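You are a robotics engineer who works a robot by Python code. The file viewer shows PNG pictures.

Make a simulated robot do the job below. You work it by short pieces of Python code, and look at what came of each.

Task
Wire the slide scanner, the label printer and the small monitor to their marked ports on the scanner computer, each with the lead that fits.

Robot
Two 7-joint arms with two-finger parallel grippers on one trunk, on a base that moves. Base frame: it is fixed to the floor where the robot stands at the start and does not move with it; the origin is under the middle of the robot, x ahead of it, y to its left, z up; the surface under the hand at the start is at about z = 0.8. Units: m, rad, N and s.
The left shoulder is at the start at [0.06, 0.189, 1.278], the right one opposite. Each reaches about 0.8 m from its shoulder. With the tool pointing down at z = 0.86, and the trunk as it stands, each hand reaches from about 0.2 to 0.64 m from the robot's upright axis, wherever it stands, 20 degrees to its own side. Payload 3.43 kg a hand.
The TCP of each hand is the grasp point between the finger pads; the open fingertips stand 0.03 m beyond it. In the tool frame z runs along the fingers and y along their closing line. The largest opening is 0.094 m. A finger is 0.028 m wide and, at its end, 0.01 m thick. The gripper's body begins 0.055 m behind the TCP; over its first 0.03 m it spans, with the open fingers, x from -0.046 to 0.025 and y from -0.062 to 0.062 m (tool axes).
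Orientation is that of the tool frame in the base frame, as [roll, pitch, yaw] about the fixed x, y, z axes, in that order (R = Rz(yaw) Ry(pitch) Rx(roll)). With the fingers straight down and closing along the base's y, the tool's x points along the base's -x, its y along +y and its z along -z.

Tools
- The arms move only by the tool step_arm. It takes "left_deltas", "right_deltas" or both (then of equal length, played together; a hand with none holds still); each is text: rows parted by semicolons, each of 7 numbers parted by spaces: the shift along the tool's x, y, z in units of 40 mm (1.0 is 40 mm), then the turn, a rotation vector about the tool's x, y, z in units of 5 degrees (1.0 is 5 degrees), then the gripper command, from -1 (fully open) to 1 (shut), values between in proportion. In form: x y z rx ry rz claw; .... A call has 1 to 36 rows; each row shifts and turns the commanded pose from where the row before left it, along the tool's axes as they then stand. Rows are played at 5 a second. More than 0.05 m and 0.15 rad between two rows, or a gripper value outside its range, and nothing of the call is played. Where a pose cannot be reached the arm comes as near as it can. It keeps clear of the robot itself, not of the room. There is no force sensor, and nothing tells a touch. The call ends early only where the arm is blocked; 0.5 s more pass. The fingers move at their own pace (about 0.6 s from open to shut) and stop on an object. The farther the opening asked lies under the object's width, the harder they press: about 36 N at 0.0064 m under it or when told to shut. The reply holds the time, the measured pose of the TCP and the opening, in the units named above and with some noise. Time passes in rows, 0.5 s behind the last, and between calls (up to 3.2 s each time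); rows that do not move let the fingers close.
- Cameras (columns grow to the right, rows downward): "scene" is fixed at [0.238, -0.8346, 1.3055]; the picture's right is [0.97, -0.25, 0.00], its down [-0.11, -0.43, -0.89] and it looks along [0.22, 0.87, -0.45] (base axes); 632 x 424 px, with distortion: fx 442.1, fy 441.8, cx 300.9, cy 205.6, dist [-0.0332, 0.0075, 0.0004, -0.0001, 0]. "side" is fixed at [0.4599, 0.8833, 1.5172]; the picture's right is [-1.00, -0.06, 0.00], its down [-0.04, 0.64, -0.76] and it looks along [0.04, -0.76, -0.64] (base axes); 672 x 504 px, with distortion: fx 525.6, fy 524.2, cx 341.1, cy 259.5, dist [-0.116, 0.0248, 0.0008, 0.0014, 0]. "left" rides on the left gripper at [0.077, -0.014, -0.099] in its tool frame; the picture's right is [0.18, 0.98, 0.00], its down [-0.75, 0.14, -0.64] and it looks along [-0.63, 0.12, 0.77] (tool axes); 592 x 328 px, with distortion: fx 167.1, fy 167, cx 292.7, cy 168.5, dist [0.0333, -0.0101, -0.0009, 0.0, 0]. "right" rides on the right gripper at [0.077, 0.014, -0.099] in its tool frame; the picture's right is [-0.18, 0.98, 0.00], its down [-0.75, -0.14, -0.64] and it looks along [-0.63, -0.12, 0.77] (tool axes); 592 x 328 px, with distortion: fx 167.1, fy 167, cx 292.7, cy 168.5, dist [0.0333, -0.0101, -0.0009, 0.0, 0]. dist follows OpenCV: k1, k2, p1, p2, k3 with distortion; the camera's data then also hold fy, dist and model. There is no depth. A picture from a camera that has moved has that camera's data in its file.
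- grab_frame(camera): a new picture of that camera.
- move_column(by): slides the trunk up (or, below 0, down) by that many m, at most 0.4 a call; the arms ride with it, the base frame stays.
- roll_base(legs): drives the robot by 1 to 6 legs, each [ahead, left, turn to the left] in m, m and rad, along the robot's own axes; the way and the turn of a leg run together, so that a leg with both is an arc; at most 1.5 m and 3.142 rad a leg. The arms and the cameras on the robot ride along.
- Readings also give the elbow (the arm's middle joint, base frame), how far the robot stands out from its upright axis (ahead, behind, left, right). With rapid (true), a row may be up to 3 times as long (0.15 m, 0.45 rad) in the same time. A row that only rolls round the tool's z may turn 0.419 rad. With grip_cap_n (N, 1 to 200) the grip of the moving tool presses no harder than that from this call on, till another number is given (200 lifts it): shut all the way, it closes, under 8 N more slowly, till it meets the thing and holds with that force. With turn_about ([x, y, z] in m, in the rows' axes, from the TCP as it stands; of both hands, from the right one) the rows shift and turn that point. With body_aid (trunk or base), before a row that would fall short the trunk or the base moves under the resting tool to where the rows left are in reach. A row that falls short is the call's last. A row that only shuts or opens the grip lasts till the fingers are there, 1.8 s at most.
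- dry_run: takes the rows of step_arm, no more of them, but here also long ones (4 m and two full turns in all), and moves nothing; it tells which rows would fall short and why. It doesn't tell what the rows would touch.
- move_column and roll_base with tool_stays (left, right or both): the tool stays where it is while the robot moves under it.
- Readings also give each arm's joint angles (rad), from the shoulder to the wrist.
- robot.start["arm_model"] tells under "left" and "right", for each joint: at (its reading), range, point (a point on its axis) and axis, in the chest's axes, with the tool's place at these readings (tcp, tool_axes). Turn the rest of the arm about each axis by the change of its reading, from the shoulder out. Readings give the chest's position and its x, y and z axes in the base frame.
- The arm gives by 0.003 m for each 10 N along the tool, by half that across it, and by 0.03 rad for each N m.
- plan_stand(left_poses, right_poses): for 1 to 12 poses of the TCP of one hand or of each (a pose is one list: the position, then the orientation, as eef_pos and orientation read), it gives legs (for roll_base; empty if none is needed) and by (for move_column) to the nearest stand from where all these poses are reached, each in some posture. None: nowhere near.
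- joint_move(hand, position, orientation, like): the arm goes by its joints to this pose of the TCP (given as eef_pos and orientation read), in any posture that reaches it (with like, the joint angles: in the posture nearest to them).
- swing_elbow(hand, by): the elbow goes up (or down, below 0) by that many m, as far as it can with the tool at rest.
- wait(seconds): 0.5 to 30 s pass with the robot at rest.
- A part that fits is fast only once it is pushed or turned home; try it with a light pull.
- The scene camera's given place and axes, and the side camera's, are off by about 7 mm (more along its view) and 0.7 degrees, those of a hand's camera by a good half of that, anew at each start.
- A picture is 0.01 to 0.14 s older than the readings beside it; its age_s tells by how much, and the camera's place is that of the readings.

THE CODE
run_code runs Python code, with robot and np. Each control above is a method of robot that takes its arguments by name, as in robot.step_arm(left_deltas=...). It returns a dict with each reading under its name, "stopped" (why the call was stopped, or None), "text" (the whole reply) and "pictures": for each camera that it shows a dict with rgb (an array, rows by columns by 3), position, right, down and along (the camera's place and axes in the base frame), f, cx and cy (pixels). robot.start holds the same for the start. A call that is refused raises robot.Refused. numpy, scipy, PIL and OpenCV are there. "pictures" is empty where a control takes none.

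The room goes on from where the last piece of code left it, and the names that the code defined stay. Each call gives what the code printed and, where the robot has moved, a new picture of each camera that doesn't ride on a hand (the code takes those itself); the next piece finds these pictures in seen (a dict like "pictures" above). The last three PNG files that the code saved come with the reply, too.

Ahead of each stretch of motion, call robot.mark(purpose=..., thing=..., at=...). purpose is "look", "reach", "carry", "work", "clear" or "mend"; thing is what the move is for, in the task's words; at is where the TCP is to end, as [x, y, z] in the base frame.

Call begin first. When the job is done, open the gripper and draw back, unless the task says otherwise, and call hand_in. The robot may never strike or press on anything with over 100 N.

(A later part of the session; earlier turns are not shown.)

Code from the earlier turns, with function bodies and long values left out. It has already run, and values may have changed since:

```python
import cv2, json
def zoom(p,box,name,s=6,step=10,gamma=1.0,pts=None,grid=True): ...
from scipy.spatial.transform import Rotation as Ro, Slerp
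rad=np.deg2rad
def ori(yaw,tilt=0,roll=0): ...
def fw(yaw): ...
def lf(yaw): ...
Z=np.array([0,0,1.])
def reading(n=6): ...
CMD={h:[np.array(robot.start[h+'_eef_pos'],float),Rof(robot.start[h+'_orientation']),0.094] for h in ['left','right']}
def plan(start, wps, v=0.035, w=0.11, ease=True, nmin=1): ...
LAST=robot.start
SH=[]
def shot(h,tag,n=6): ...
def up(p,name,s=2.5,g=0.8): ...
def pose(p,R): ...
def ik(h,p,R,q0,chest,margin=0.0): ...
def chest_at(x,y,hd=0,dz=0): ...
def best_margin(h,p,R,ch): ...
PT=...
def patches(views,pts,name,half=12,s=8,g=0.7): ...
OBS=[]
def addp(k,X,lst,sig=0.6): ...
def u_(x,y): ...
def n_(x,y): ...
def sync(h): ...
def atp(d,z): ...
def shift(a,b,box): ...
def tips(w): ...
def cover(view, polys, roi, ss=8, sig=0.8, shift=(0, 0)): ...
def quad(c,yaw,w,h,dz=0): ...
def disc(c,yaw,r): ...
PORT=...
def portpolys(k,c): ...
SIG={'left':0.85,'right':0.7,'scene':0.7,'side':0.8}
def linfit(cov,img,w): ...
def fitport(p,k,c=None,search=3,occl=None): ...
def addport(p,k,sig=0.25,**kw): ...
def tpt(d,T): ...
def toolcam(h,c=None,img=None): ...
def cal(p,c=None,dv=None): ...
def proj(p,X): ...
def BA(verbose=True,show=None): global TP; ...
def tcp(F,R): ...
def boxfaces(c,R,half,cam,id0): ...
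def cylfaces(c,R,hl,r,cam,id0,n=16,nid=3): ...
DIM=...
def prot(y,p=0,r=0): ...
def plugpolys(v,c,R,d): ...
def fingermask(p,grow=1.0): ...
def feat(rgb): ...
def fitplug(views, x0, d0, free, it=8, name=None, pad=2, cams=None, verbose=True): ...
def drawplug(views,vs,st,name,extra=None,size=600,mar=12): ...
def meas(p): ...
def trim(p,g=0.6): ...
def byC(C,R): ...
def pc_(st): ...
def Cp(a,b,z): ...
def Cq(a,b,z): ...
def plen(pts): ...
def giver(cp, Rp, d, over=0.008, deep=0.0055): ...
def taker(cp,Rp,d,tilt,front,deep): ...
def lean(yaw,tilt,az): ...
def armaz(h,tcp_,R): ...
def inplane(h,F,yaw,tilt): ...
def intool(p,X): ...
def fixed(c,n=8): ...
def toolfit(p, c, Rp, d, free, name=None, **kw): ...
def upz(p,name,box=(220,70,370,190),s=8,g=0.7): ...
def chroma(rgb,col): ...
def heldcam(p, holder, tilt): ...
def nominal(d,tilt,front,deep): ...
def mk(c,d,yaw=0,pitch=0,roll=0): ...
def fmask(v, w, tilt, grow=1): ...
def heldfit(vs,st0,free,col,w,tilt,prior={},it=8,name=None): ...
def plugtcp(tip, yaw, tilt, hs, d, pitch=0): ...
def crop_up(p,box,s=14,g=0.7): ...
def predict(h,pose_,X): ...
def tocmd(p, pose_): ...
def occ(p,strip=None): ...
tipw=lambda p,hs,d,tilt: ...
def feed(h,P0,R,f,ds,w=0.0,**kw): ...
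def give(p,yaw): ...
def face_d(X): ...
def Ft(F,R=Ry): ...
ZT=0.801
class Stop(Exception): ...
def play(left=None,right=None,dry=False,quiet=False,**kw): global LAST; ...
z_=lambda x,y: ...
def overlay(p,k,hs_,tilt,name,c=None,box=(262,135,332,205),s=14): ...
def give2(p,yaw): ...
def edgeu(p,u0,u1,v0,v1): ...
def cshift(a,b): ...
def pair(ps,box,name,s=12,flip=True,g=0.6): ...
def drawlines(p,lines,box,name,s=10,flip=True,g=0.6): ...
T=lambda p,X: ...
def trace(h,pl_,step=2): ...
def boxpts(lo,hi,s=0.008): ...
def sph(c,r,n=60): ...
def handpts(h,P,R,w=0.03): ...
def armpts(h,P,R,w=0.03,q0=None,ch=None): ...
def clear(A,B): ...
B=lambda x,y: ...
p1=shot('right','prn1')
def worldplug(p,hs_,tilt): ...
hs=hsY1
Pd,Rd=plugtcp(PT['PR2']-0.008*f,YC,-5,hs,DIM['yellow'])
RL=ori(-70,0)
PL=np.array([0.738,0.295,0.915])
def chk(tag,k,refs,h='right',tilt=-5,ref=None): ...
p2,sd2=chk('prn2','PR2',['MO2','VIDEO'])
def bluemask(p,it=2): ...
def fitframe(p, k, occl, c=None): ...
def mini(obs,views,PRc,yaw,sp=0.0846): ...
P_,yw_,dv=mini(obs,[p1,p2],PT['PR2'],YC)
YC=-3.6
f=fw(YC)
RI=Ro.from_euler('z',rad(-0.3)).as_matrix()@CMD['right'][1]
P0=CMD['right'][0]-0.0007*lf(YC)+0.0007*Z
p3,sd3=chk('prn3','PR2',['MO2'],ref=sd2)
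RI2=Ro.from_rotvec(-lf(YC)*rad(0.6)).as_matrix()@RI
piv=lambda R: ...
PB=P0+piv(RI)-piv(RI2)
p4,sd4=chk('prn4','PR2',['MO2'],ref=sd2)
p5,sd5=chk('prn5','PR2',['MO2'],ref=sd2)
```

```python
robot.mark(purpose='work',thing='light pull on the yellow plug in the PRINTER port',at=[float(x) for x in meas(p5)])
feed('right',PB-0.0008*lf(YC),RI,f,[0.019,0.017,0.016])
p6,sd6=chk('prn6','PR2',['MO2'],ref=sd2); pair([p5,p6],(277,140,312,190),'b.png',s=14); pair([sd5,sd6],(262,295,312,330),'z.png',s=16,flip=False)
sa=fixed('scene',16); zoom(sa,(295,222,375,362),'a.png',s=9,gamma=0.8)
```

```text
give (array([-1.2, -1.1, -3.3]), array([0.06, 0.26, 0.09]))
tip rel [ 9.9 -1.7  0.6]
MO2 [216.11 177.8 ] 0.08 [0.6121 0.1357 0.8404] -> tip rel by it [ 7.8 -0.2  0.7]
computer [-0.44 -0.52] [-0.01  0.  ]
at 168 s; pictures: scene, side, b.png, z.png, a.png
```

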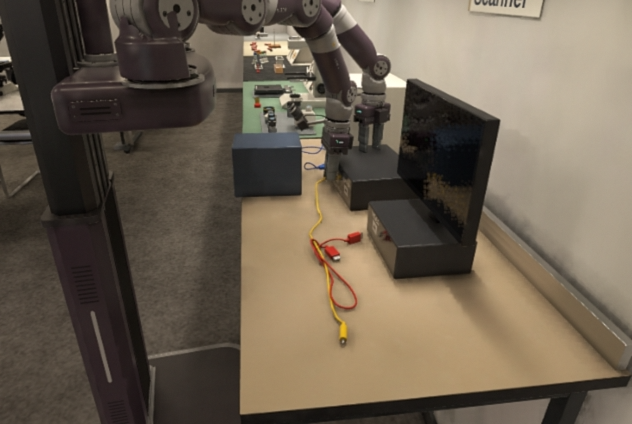

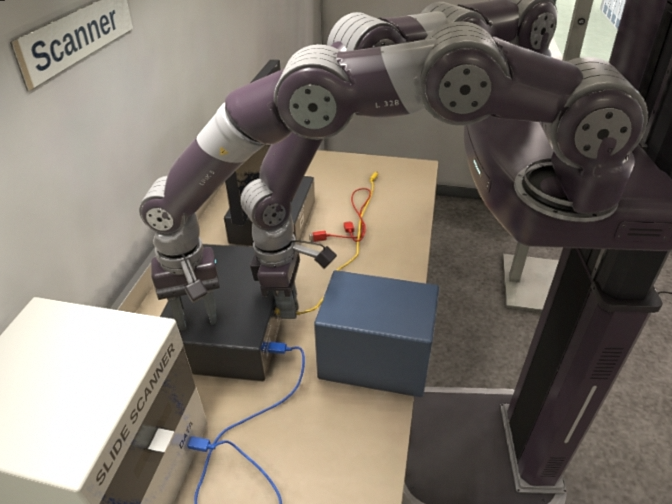

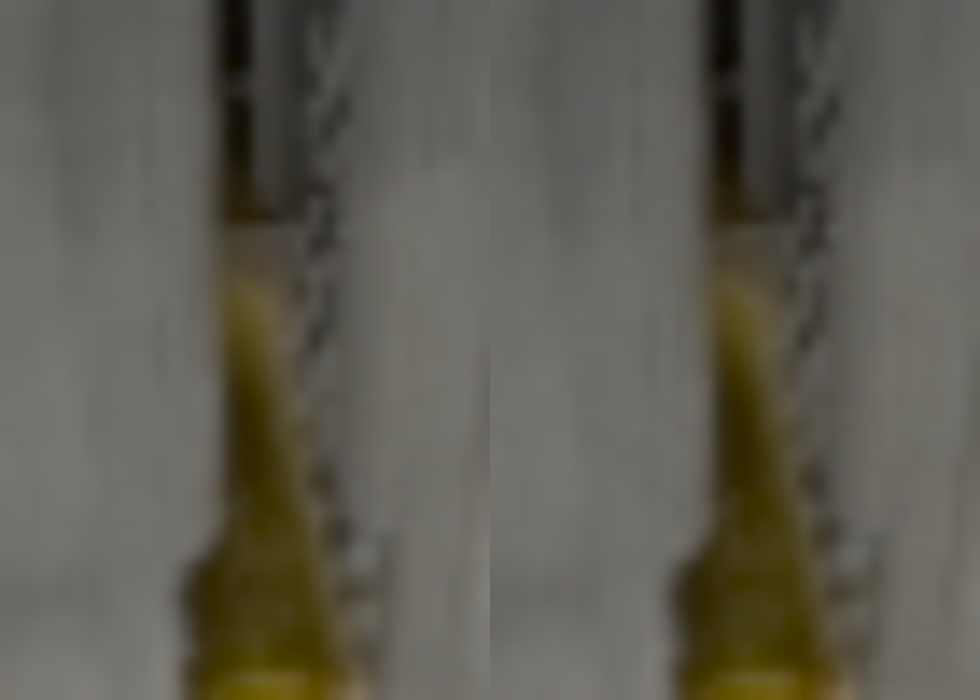

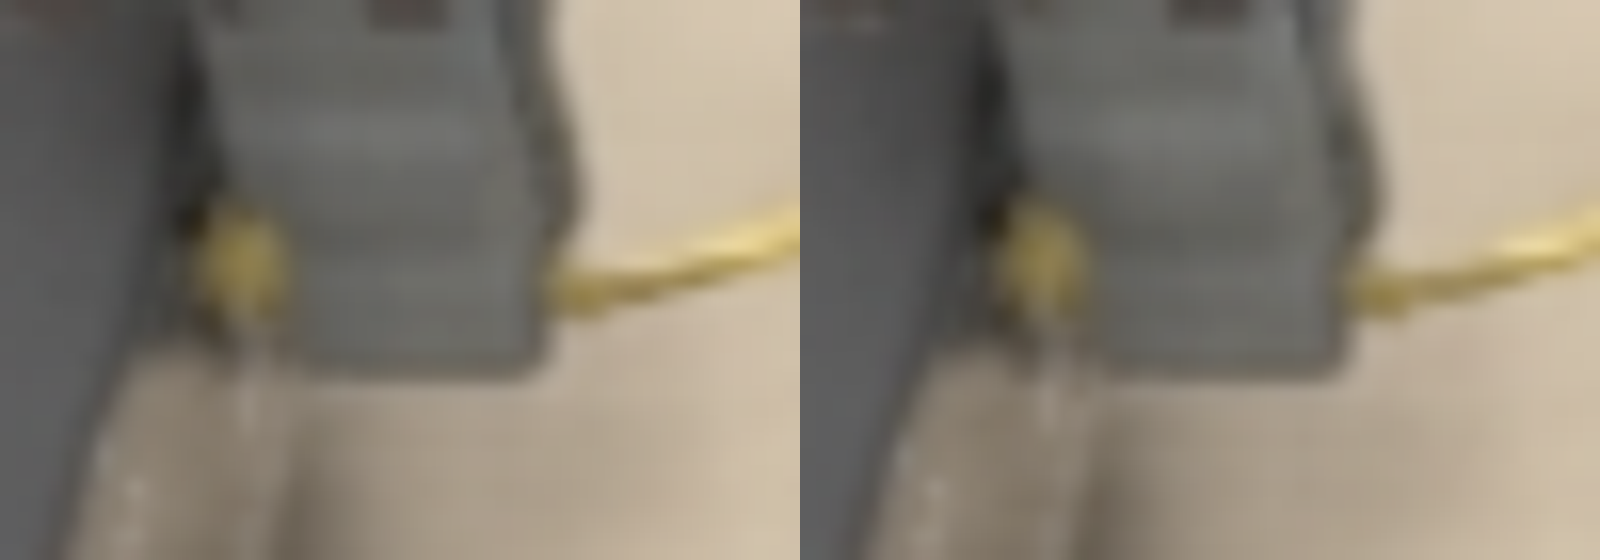

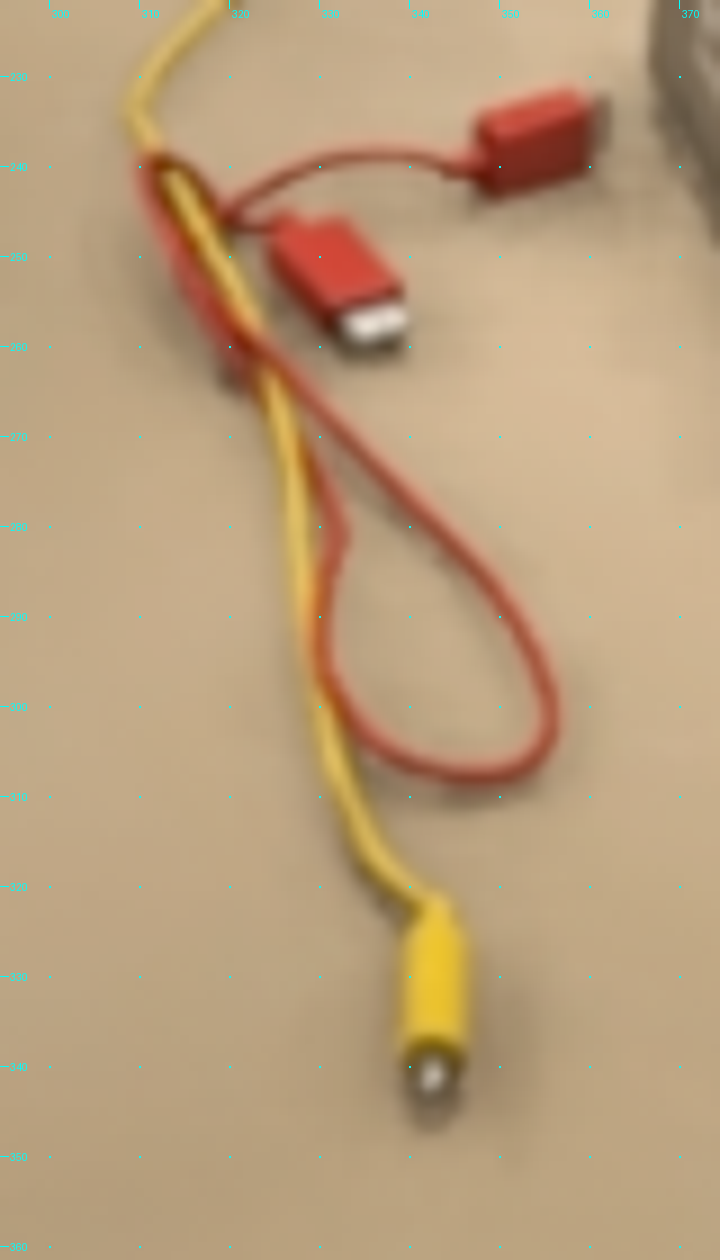

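```python
pf=[p for p in SH if p['tag']=='prnfront'][0]; up(pf,'a.png')
pair([p1],(0,60,120,180),'b.png',s=9,g=0.8)
print([ (o[0]['hand'],o[0]['tag']) for o in OBS if o[1]=='LINK'])
st=[p for p in SH if p['tag']=='start' and p['hand']=='left'][0]; up(st,'c.png')
```

```text
[]
at 168 s; pictures: a.png, b.png, c.png
```

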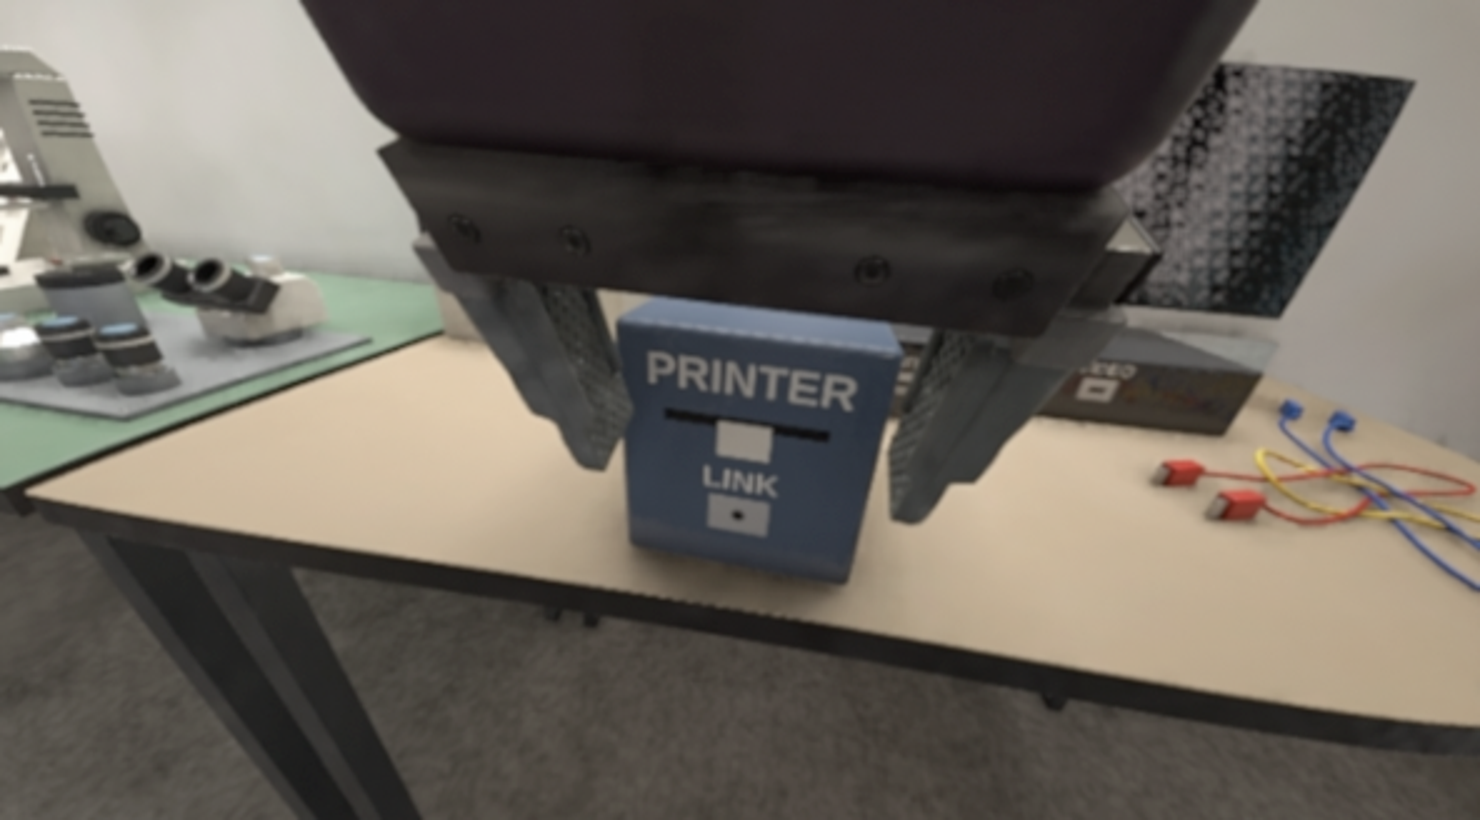

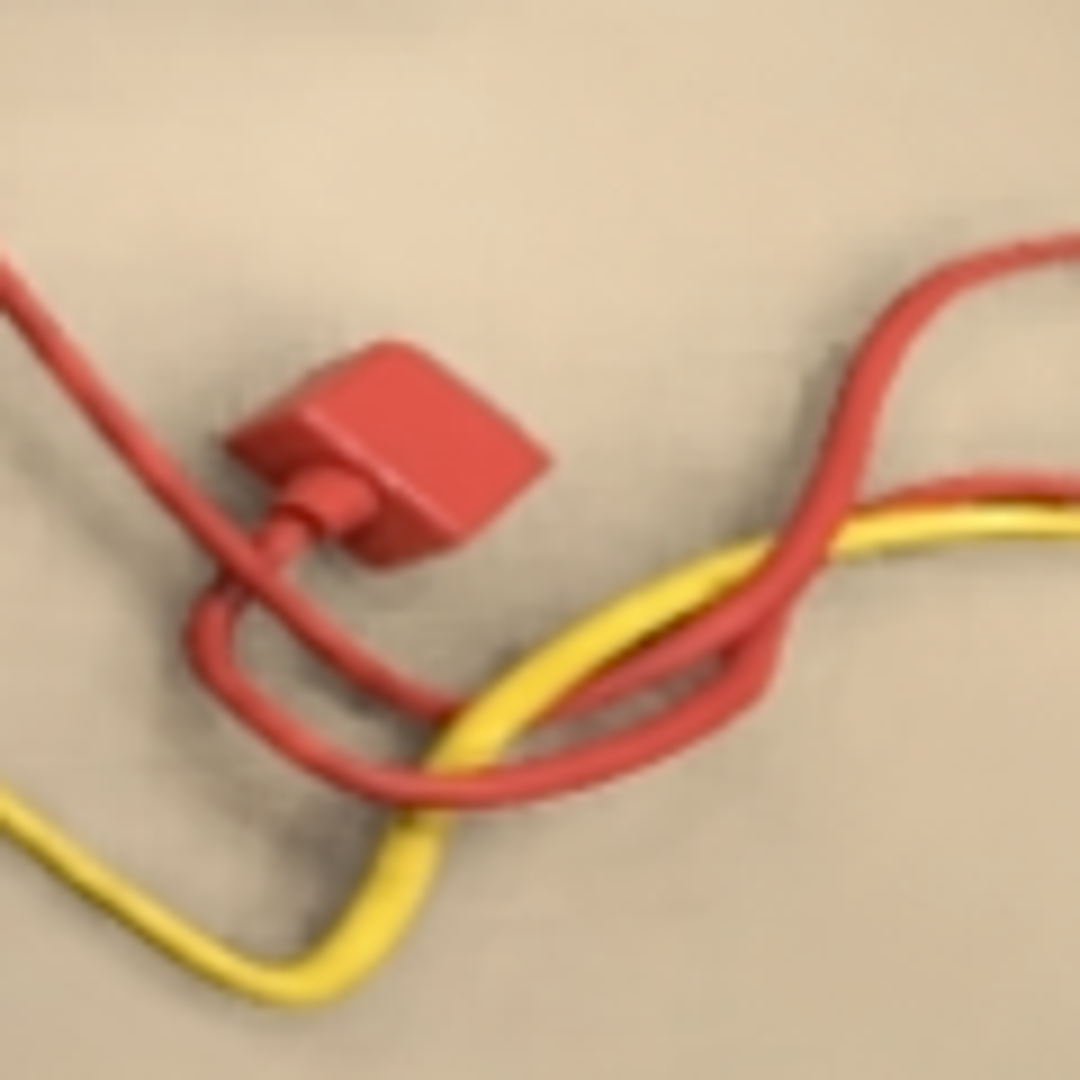

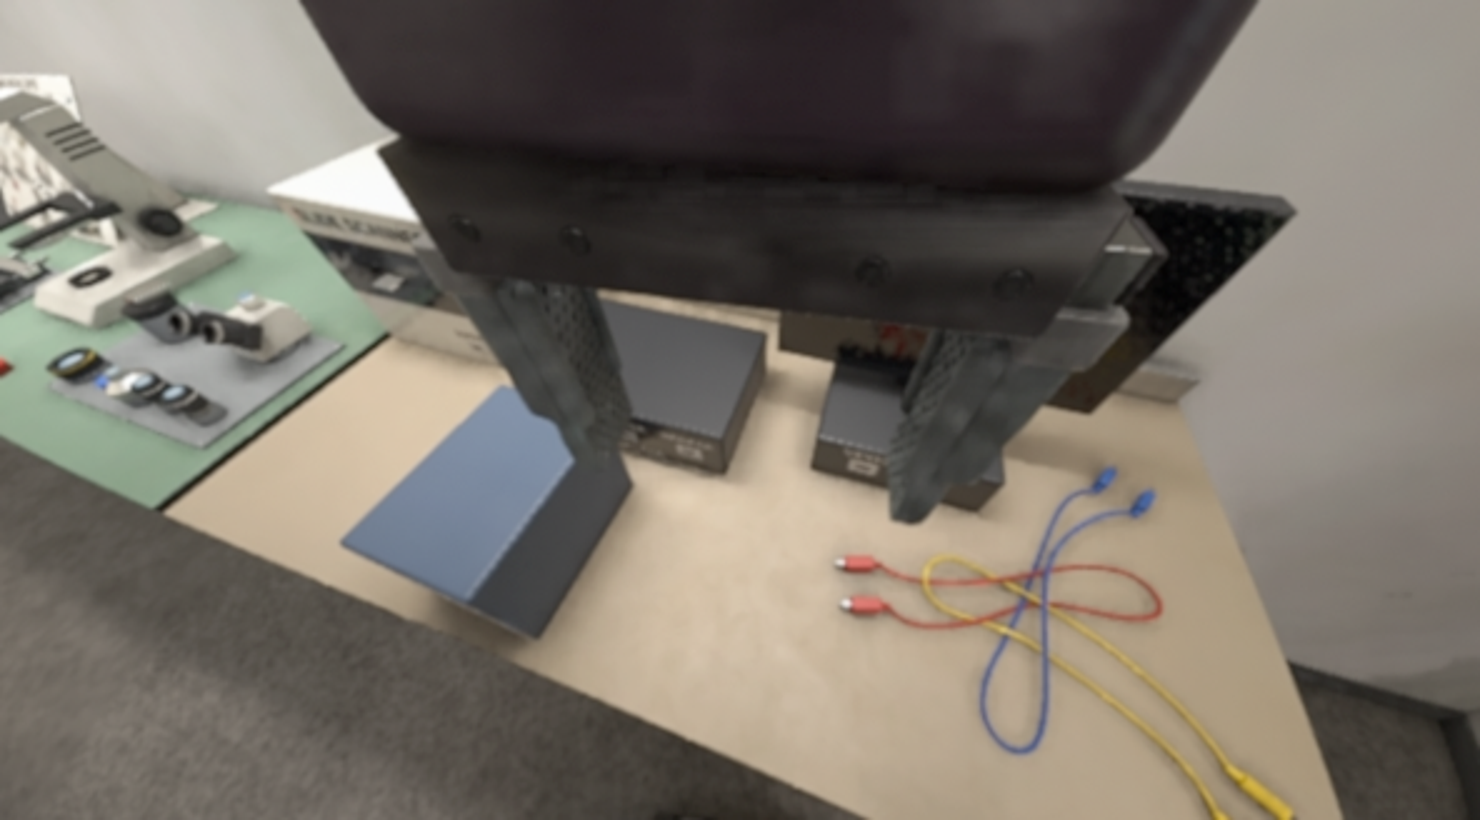

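```python
def colfit(ps,st0,free,col,prior={},it=8,name=None,masks=None,vs=None):
    st=dict(st0); step={k:(1.5 if k in('yaw','pitch','roll') else 0.0003) for k in free}; vs=vs or [cal(p) for p in ps]
    def polys(v,s): return plugpolys(v,pc_(s),prot(s['yaw'],s['pitch'],s['roll']),s)
    def ft(a):
        a=a.astype(float)+8; s=a.sum(2,keepdims=True)
        return 300*(a@np.array({'blue':[[-1],[0],[1.]],'red':[[1],[-1],[0.]],'yellow':[[0],[1],[-1.]]}[col]))/(0.5*s+0.5*np.median(s))
    for k in range(it):
        ctx=[]
        for j,v in enumerate(vs):
            pl=polys(v,st); uv=np.vstack([proj(v,P3) for _,P3 in pl]); H,W=v['rgb'].shape[:2]
            roi=(max(0,int(uv[:,0].min())-8),max(0,int(uv[:,1].min())-8),min(W,int(uv[:,0].max())+9),min(H,int(uv[:,1].max())+9))
            sil=1-cover(v,[a for a in pl if a[0]<9],roi,sig=0.3)[0]; wt=cv2.dilate((sil>0.4).astype(np.uint8),np.ones((3,3),np.uint8),iterations=3 if k<3 else 2).astype(float)
            if masks and masks[j] is not None: wt*=1-masks[j][roi[1]:roi[3],roi[0]:roi[2]]
            ctx.append((v,roi,wt,ft(v['rgb'][roi[1]:roi[3],roi[0]:roi[2]]),SIG[v['hand']]))
        def f_(s): return np.r_[np.concatenate([linfit(cover(v,polys(v,s),roi,ss=10,sig=sg),img,wt)[0].ravel() for v,roi,wt,img,sg in ctx])/20,[(s[a]-m)/sd for a,(m,sd) in prior.items()]]
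        e=f_(st); J=np.stack([(f_({**st,a:st[a]+step[a]})-f_({**st,a:st[a]-step[a]}))/2 for a in free],1)
        dx=np.clip(-np.linalg.solve(J.T@J+0.02*np.eye(len(free)),J.T@e),-4,4)
        for a,d in zip(free,dx): st[a]+=d*step[a]
    print({k:round(float(st[k]),4) for k in dict.fromkeys(['x','y','z','yaw','pitch']+free)},'sd',[round(float(x*step[a]),4) for a,x in zip(free,np.sqrt(np.diag(np.linalg.inv(J.T@J+1e-6*np.eye(len(free))))))])
    if name: drawplug(vs,vs,st,name,size=560,mar=8)
    return st
sb=fixed('side',16)
DIM['red'].update(L=0.029,W=0.02,T=0.0105,l=0.009,w=0.014,t=0.0045,rl=0.009,rr=0.003)
rF=colfit([sa,sb,p1],mk((0.497,-0.092,0.8065),DIM['red'],-58),['x','y','z','yaw','L','W','T'],'red',name='a.png')
rE=colfit([sa,sb,p6],mk((0.567,-0.05,0.811),DIM['red'],15,0,90),['x','y','z','yaw','L','W','T'],'red',name='b.png')
```

```text
{'x': 0.5006, 'y': -0.0897, 'z': 0.8036, 'yaw': -55.3476, 'pitch': 0.0, 'L': 0.0282, 'W': 0.0118, 'T': 0.0177} sd [0.0001, 0.0002, 0.0001, 0.3429, 0.0002, 0.0002, 0.0002]
{'x': 0.5678, 'y': -0.0474, 'z': 0.811, 'yaw': 14.2497, 'pitch': 0.0, 'L': 0.0288, 'W': 0.0185, 'T': 0.01} sd [0.0001, 0.0002, 0.0001, 0.6194, 0.0002, 0.0002, 0.0004]
at 168 s; pictures: a.png, b.png
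```

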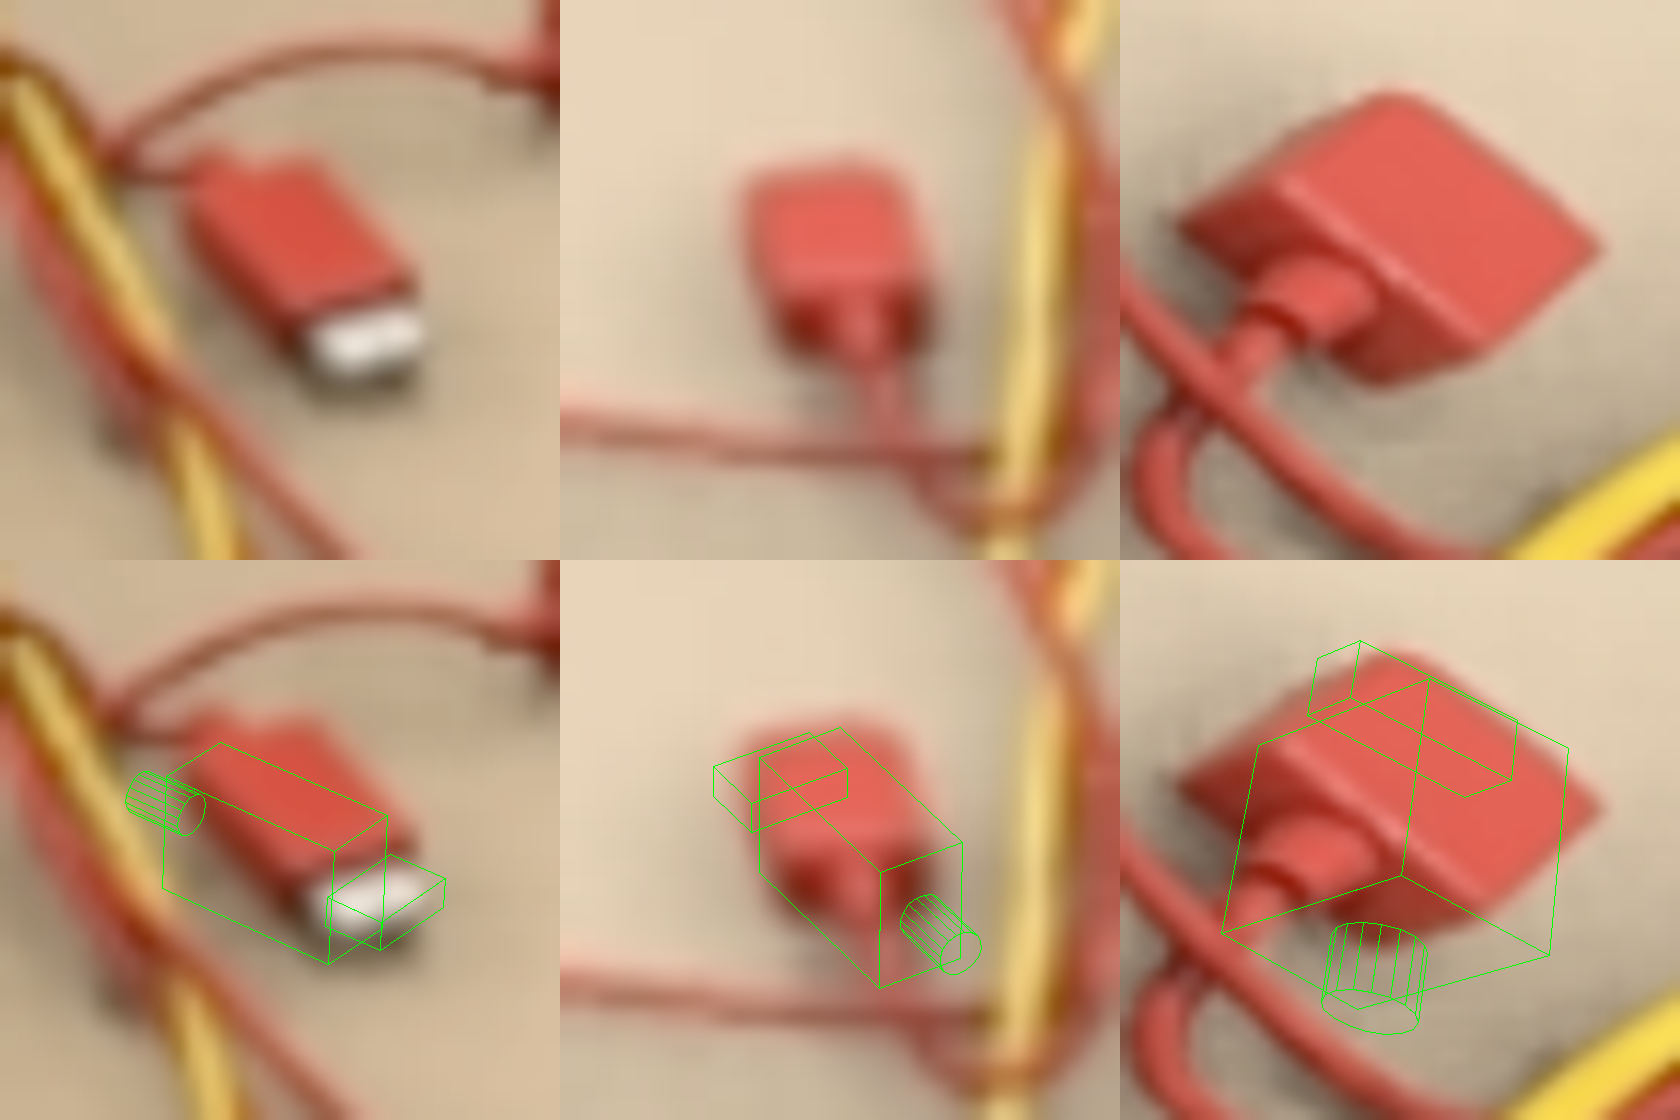

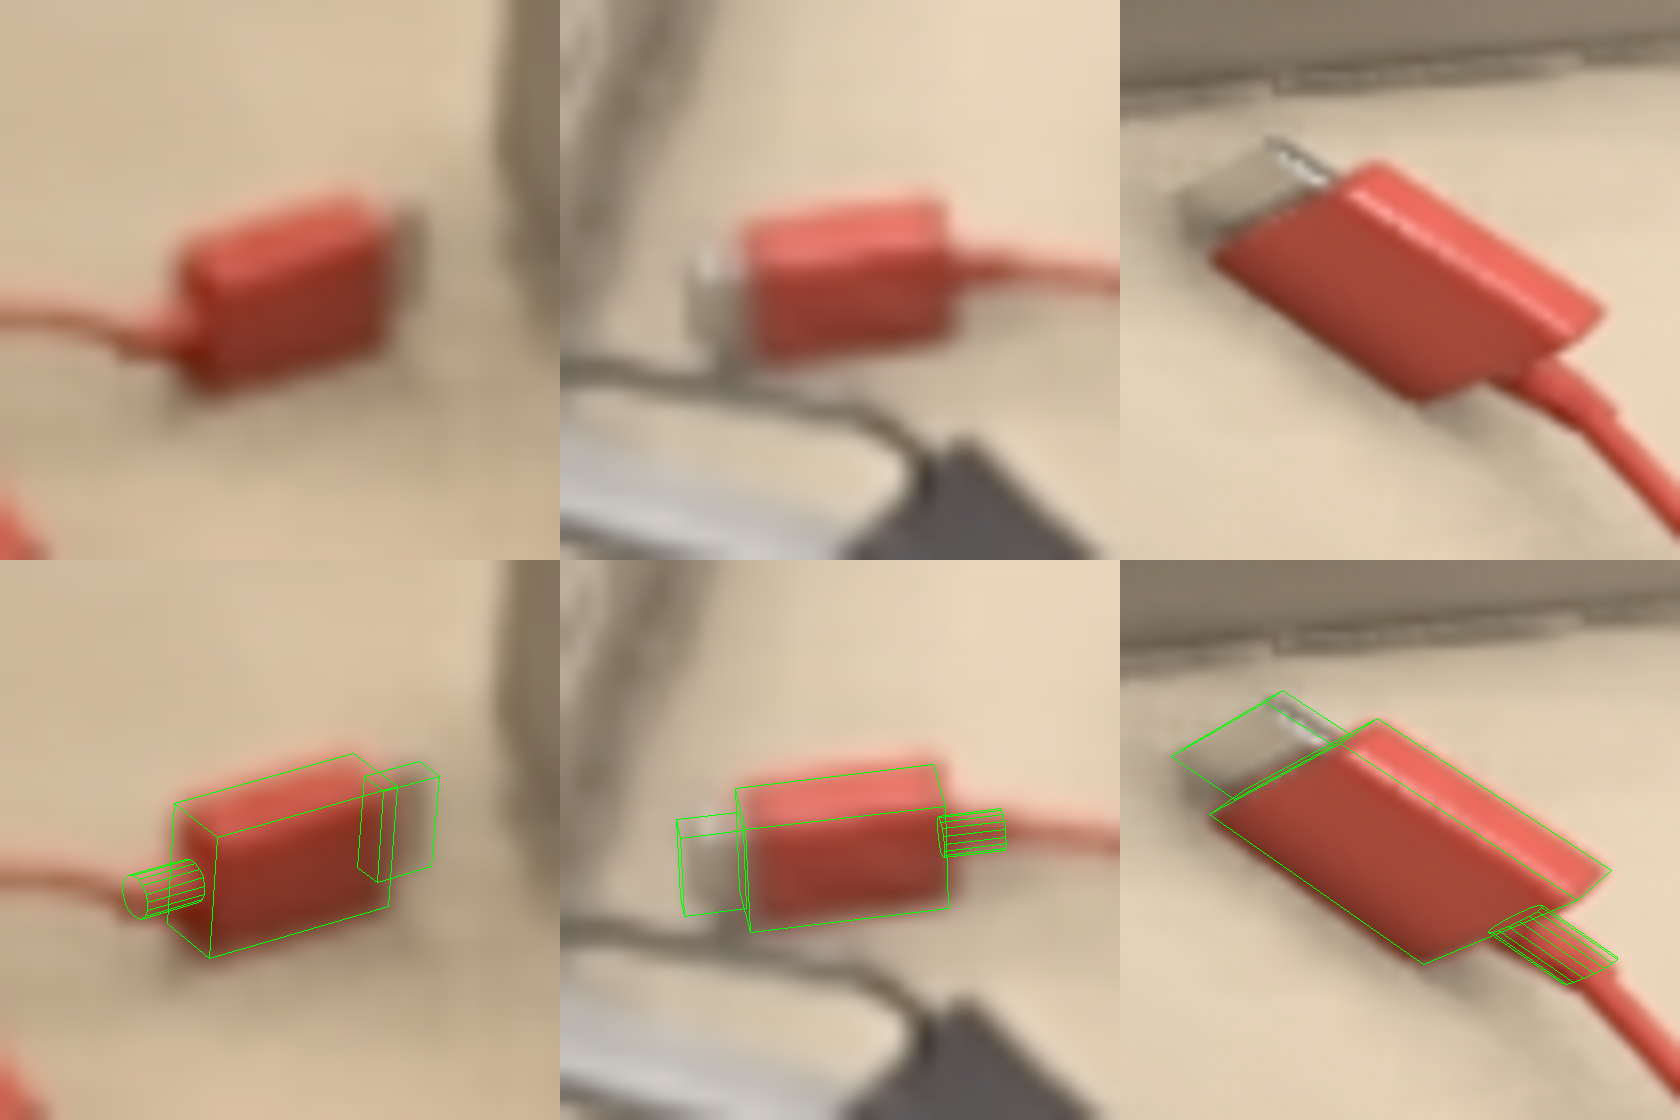

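```python
DIM['red'].update(L=0.029,W=0.019,T=0.010,l=0.0085)
rF=colfit([sa,sb,p1],mk((0.500,-0.090,0.8065),DIM['red'],-78),['x','y','z','yaw','pitch','roll'],'red',name='a.png',it=12)
rF=colfit([sa,sb],mk(pc_(rF),DIM['red'],rF['yaw']),['x','y','z','yaw'],'red',name='b.png')
```

```text
{'x': 0.5044, 'y': -0.0886, 'z': 0.8073, 'yaw': -77.9739, 'pitch': -6.7371, 'roll': 0.1953} sd [0.0001, 0.0002, 0.0002, 0.2945, 0.4268, 0.7087]
{'x': 0.503, 'y': -0.0881, 'z': 0.8086, 'yaw': -78.9213, 'pitch': 0.0} sd [0.0002, 0.0004, 0.0003, 0.8833]
at 168 s; pictures: a.png, b.png
```

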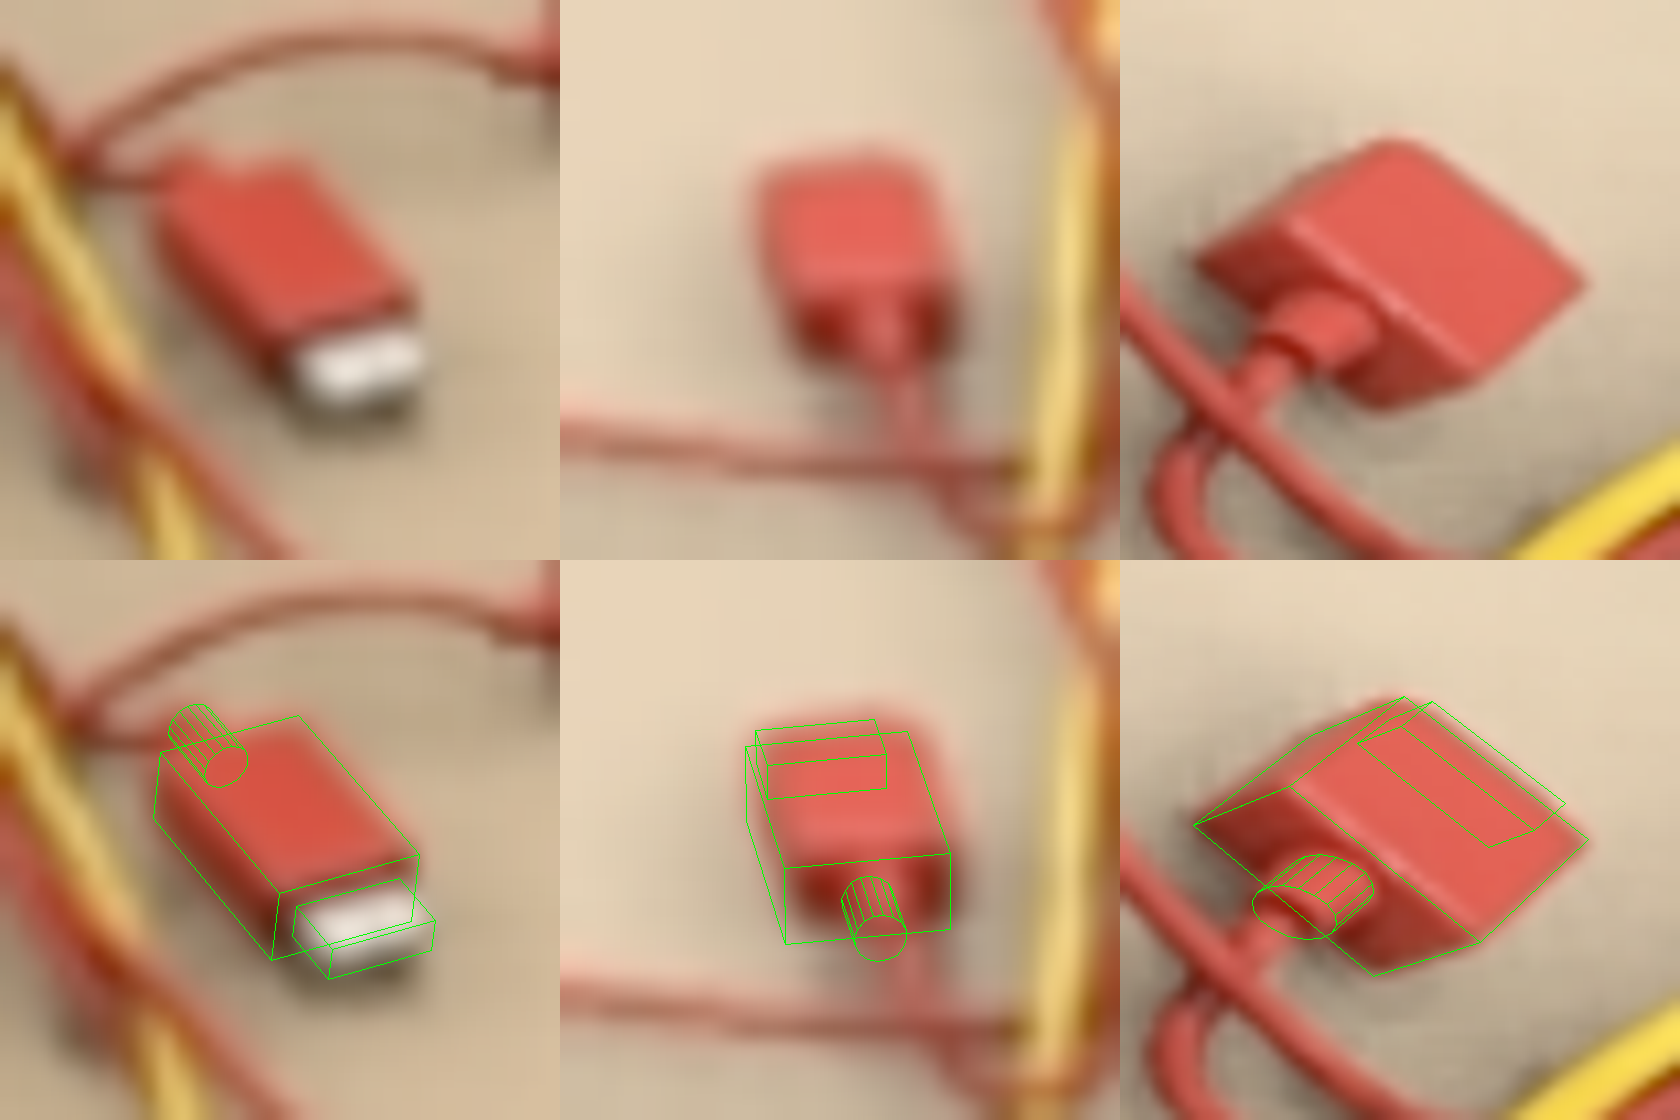

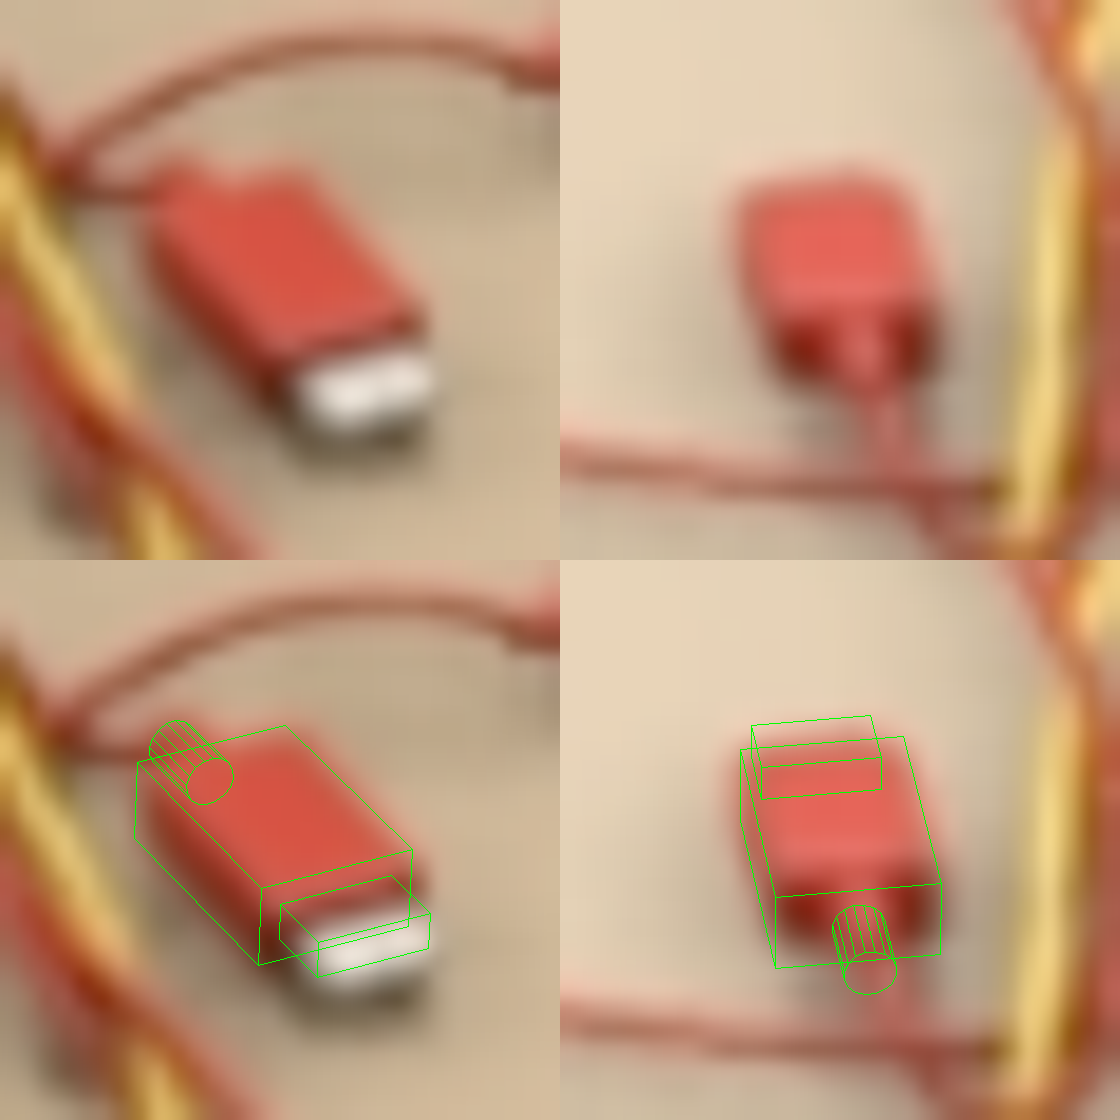

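```python
rF=mk((0.5044,-0.0886,0.8073),DIM['red'],-78,-6.7)
Ry=ori(-78,-5); Pg=tcp(pc_(rF)-0.005*fw(-78)+Z*(ZT+0.003-0.8073),Ry); print(Pg)
Pn=PB-0.0011*lf(YC)+f*0.0183; off=np.array([0.0035,0,0.0035])
a=inplane('right',(0.565,0.12,0.915),-22,0); b=inplane('right',(0.52,-0.02,0.885),-62,-3)
wr=[(Pn+[-0.004,0,0.04],RI,0.026),((0.582,0.20,0.94),ori(-8,-3),0.03),(*a,0.03),(*b,0.032),(Pg+[0,0,0.028]+off,Ry,0.032)]
prr=plan([Pn,RI,0.026],wr,v=0.03); qr=trace('right',prr,3)
RT=ori(-33,35); CT=np.array([0.711,-0.02,1.128]); PT_=byC(CT,RT); print(PT_,armaz('left',PT_,RT))
wl=[(PL+[0,0,0.02],RL,0.04),((0.715,0.25,1.04),ori(-55,8,5),0.03),((0.70,0.14,1.16),ori(-38,24,5),0.015),((0.703,0.04,1.195),ori(-33,33,1),0.0),(PT_+[0,0,0.02],RT,0.0)]
pll=plan(CMD['left'],wl,v=0.03); ql=trace('left',pll,3); print(len(prr),len(pll))
SCR=np.array([0.7067,0.0524,1.128])+boxpts((0,-0.334,-0.225),(0.026,0,0))@prot(-6.4).T
n=max(len(prr),len(pll)); q1=np.array(LAST['left_joint angles']); q2=np.array(LAST['right_joint angles'])
for i in range(0,n,2):
    a=pll[min(i,len(pll)-1)]; b=prr[min(i,len(prr)-1)]; AL,q1,e1=armpts('left',*a,q0=q1); AR,q2,e2=armpts('right',*b,q0=q2); print(i,clear(AL,AR)[0],clear(AL,SCR)[0],clear(AR,SCR)[0])
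AL,q1,e=armpts('left',PT_,RT,0.0,q0=q1); AR,q2,e2=armpts('right',(0.587,-0.06,0.868),ori(-6.3,0),0.019,q0=q2); print('final',clear(AL,AR),clear(AR,SCR),e,e2)
play(left=pll,right=prr,dry=True)
```

```text
[ 0.5039 -0.0863  0.8339]
0 [0.602 0.222 0.883] [-0.61  1.54 -0.27  1.27  0.09  0.66  0.59] 0.0 elbow [0.47 0.12 1.29]
3 [0.579 0.192 0.941] [-0.6   1.27 -0.23  1.63  0.07  0.5   0.71] 0.0 elbow [0.46 0.11 1.37]
6 [0.562 0.108 0.945] [-0.46  1.13 -0.16  1.92  0.01  0.25  0.89] 0.0 elbow [0.47 0.06 1.4 ]
9 [0.542 0.045 0.936] [-0.32  1.1  -0.11  2.04  0.01  0.14  1.06] 0.0 elbow [0.49 0.03 1.41]
12 [ 0.522 -0.016  0.916] [-0.16  1.12 -0.06  2.1   0.05  0.03  1.18] 0.0 elbow [ 0.5  -0.02  1.39]
15 [ 0.509 -0.078  0.873] [ 0.09  1.3  -0.14  2.13 -0.55 -0.14  1.79] 0.0 elbow [ 0.52 -0.09  1.35]
16 [ 0.507 -0.086  0.865] [ 0.12  1.32 -0.13  2.12 -0.56 -0.16  1.8 ] 0.0 elbow [ 0.52 -0.1   1.34]
[ 0.706  -0.0167  1.1604] -33.395373564691916
0 [0.738 0.295 0.917] [-0.03  1.31  0.21  0.84 -0.    0.79 -1.19] 0.0 elbow [0.52 0.3  1.29]
3 [0.727 0.278 0.993] [-0.05  0.99  0.3   1.11  0.06  0.66 -1.08] 0.0 elbow [0.5  0.3  1.37]
6 [0.711 0.232 1.068] [-0.13  0.7   0.36  1.34  0.13  0.54 -0.89] 0.0 elbow [0.46 0.28 1.44]
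9 [0.701 0.173 1.136] [-0.24  0.51  0.35  1.46  0.19  0.47 -0.67] 0.0 elbow [0.42 0.26 1.49]
12 [0.701 0.1   1.18 ] [-0.38  0.46  0.32  1.47  0.15  0.41 -0.38] 0.0 elbow [0.4  0.23 1.5 ]
15 [0.704 0.014 1.192] [-0.53  0.55  0.28  1.36  0.04  0.36 -0.08] 0.0 elbow [0.4  0.2  1.49]
17 [ 0.706 -0.017  1.18 ] [-0.58  0.62  0.27  1.3  -0.02  0.34  0.02] 0.0 elbow [0.41 0.18 1.48]
17 18
0 0.028 0.193 0.125
2 0.032 0.188 0.128
4 0.04 0.161 0.12
6 0.071 0.131 0.108
8 0.082 0.106 0.105
10 0.081 0.069 0.101
12 0.061 0.037 0.101
14 0.06 0.034 0.106
16 0.051 0.024 0.109
final (np.float64(0.002), array([ 0.606, -0.029,  1.228])) (np.float64(0.059), array([ 0.69 , -0.093,  0.927])) 2.4255152910208506e-06 0.0001986342625886171
every row is in reach
at 168 s; pictures: scene, side
```

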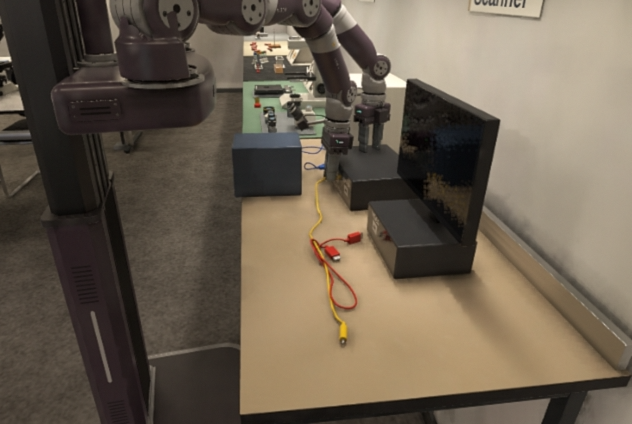

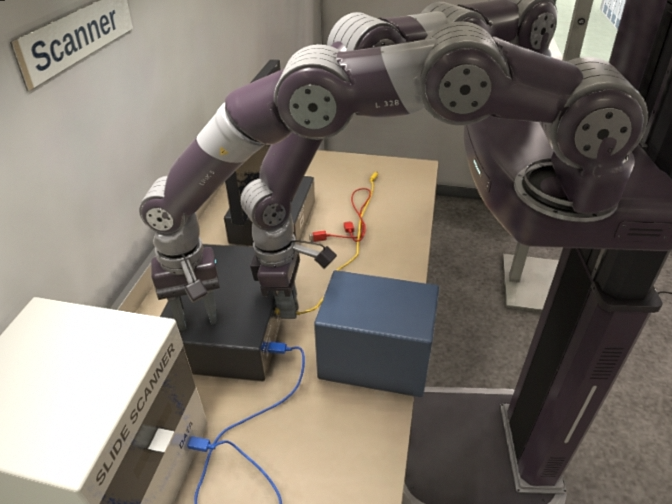

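```python
for y in (-0.01,0.015):
  for yw,tl,ro in ((-33,20,0),(-33,10,0),(-60,25,0),(-80,25,0),(-80,20,-10),(-96,20,-5),(-96,30,-10),(-5,10,-20)):
    R=ori(yw,tl,ro); C=np.array([0.7193+(y-0.051)*0.112,y,1.128]); P=byC(C,R)
    AL,q,e=armpts('left',P,R,0.0,q0=q1); print(y,yw,tl,ro,q.round(2),round(e,4),clear(AL,AR)[0])
```

```text
-0.01 -33 20 0 [-0.57  0.85  0.13  1.04  0.    0.78 -0.01] 0.0 0.01
-0.01 -33 10 0 [-0.57  1.1  -0.21  1.04  0.    0.96 -0.01] 0.0818 0.021
-0.01 -60 25 0 [-0.49  0.8   0.19  1.06  0.34  0.74 -0.77] 0.0 0.027
-0.01 -80 25 0 [-0.45  0.92  0.12  0.94  0.44  0.95 -1.17] 0.0 0.036
-0.01 -80 20 -10 [-0.45  1.1  -0.21  1.1   0.44  0.96 -1.11] 0.1725 0.048
-0.01 -96 20 -5 [-0.46  1.09 -0.21  1.1   0.41  0.96 -1.37] 0.1928 0.046
-0.01 -96 30 -10 [-0.4   1.1  -0.21  1.15  0.63  0.96 -1.5 ] 0.23 0.062
-0.01 -5 10 -20 [-0.46  0.91  0.1   0.98  0.33  0.88  0.22] 0.0 0.024
0.015 -33 20 0 [-0.52  0.8   0.16  1.1   0.03  0.74 -0.07] 0.0 0.022
0.015 -33 10 0 [-0.53  1.08 -0.21  1.09  0.01  0.96 -0.05] 0.058 0.035
0.015 -60 25 0 [-0.45  0.76  0.23  1.1   0.37  0.73 -0.84] 0.0 0.042
0.015 -80 25 0 [-0.41  0.86  0.17  0.97  0.45  0.94 -1.23] 0.0 0.053
0.015 -80 20 -10 [-0.4   1.07 -0.21  1.15  0.45  0.96 -1.16] 0.165 0.062
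0.015 -96 20 -5 [-0.42  1.07 -0.21  1.16  0.41  0.96 -1.42] 0.1839 0.064
0.015 -96 30 -10 [-0.35  1.07 -0.21  1.2   0.63  0.96 -1.55] 0.2302 0.079
0.015 -5 10 -20 [-0.41  0.87  0.13  1.03  0.35  0.86  0.16] 0.0 0.045
at 168 s; pictures: none, as the robot has not moved
```

```python
RT=ori(-62,27); CT=np.array([0.7149,0.012,1.128]); PT_=byC(CT,RT); print(PT_)
wl=[(PL+[0,0,0.02],RL,0.04),((0.72,0.255,1.04),ori(-66,8,8),0.03),((0.705,0.16,1.16),ori(-63,20,6),0.015),((0.708,0.07,1.195),ori(-62,26,1),0.0),(PT_+[0,0,0.02],RT,0.0)]
pll=plan(CMD['left'],wl,v=0.03)
q1=np.array(LAST['left_joint angles']); q2=np.array(LAST['right_joint angles']); o=[]
for i in range(0,max(len(prr),len(pll)),2):
    a=pll[min(i,len(pll)-1)]; b=prr[min(i,len(prr)-1)]; AL,q1,e1=armpts('left',*a,q0=q1); AR,q2,e2=armpts('right',*b,q0=q2); o.append((clear(AL,AR)[0],clear(AL,SCR)[0],round(e1,3)))
print(np.array(o).T)
r=play(left=pll,right=prr,dry=True); assert 'every row' in r['text'] and np.array(o)[:,:2].min()>0.017
robot.mark(purpose='clear',thing='yellow plug in the PRINTER port',at=[0.595,0.223,0.91])
play(right=[[Pn,RI,0.0],[Pn,RI,0.026],[Pn,RI,0.026]],quiet=True)
robot.mark(purpose='reach',thing='red monitor lead, flat plug',at=[float(x) for x in Pg+[0,0,0.028]])
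play(left=pll,right=prr)
ph=shot('right','Fhover'); up(ph,'a.png'); print(give(ph,-78))
sa=fixed('scene',16); sb=fixed('side',16)
rF=colfit([ph,sa],rF,['x','y','z','yaw','pitch','roll'],'red',name='b.png',masks=[fingermask(ph),None],prior={'roll':(0,2)})
```

```text
[0.7142 0.0132 1.1609]
[[0.028 0.034 0.046 0.074 0.095 0.104 0.098 0.098 0.093]
 [0.193 0.189 0.167 0.144 0.128 0.091 0.052 0.037 0.024]
 [0.    0.    0.    0.    0.    0.    0.    0.    0.   ]]
every row is in reach
left t 174.1 pos [0.7125 0.0121 1.179 ] ytr [-62.   26.6   0.3] err mm [-1.7 -1.1 -1.9] rot [ 0.47 -0.13 -0.03] grip 0.0 stopped None
right t 174.1 pos [ 0.5037 -0.0872  0.8646] ytr [-78.1  -4.8  -0.1] err mm [-3.7 -0.9 -0.8] rot [-0.2   0.05 -0.06] grip 0.0315 stopped None
(array([ 0.2, -3.8, -0.8]), array([-0.09, -0.19, -0.06]))
{'x': 0.5024, 'y': -0.0898, 'z': 0.8091, 'yaw': -77.4962, 'pitch': -3.2248, 'roll': 3.1143} sd [0.0001, 0.0001, 0.0002, 0.3214, 0.8816, 1.0323]
at 174 s; pictures: scene, side, a.png, b.png
```

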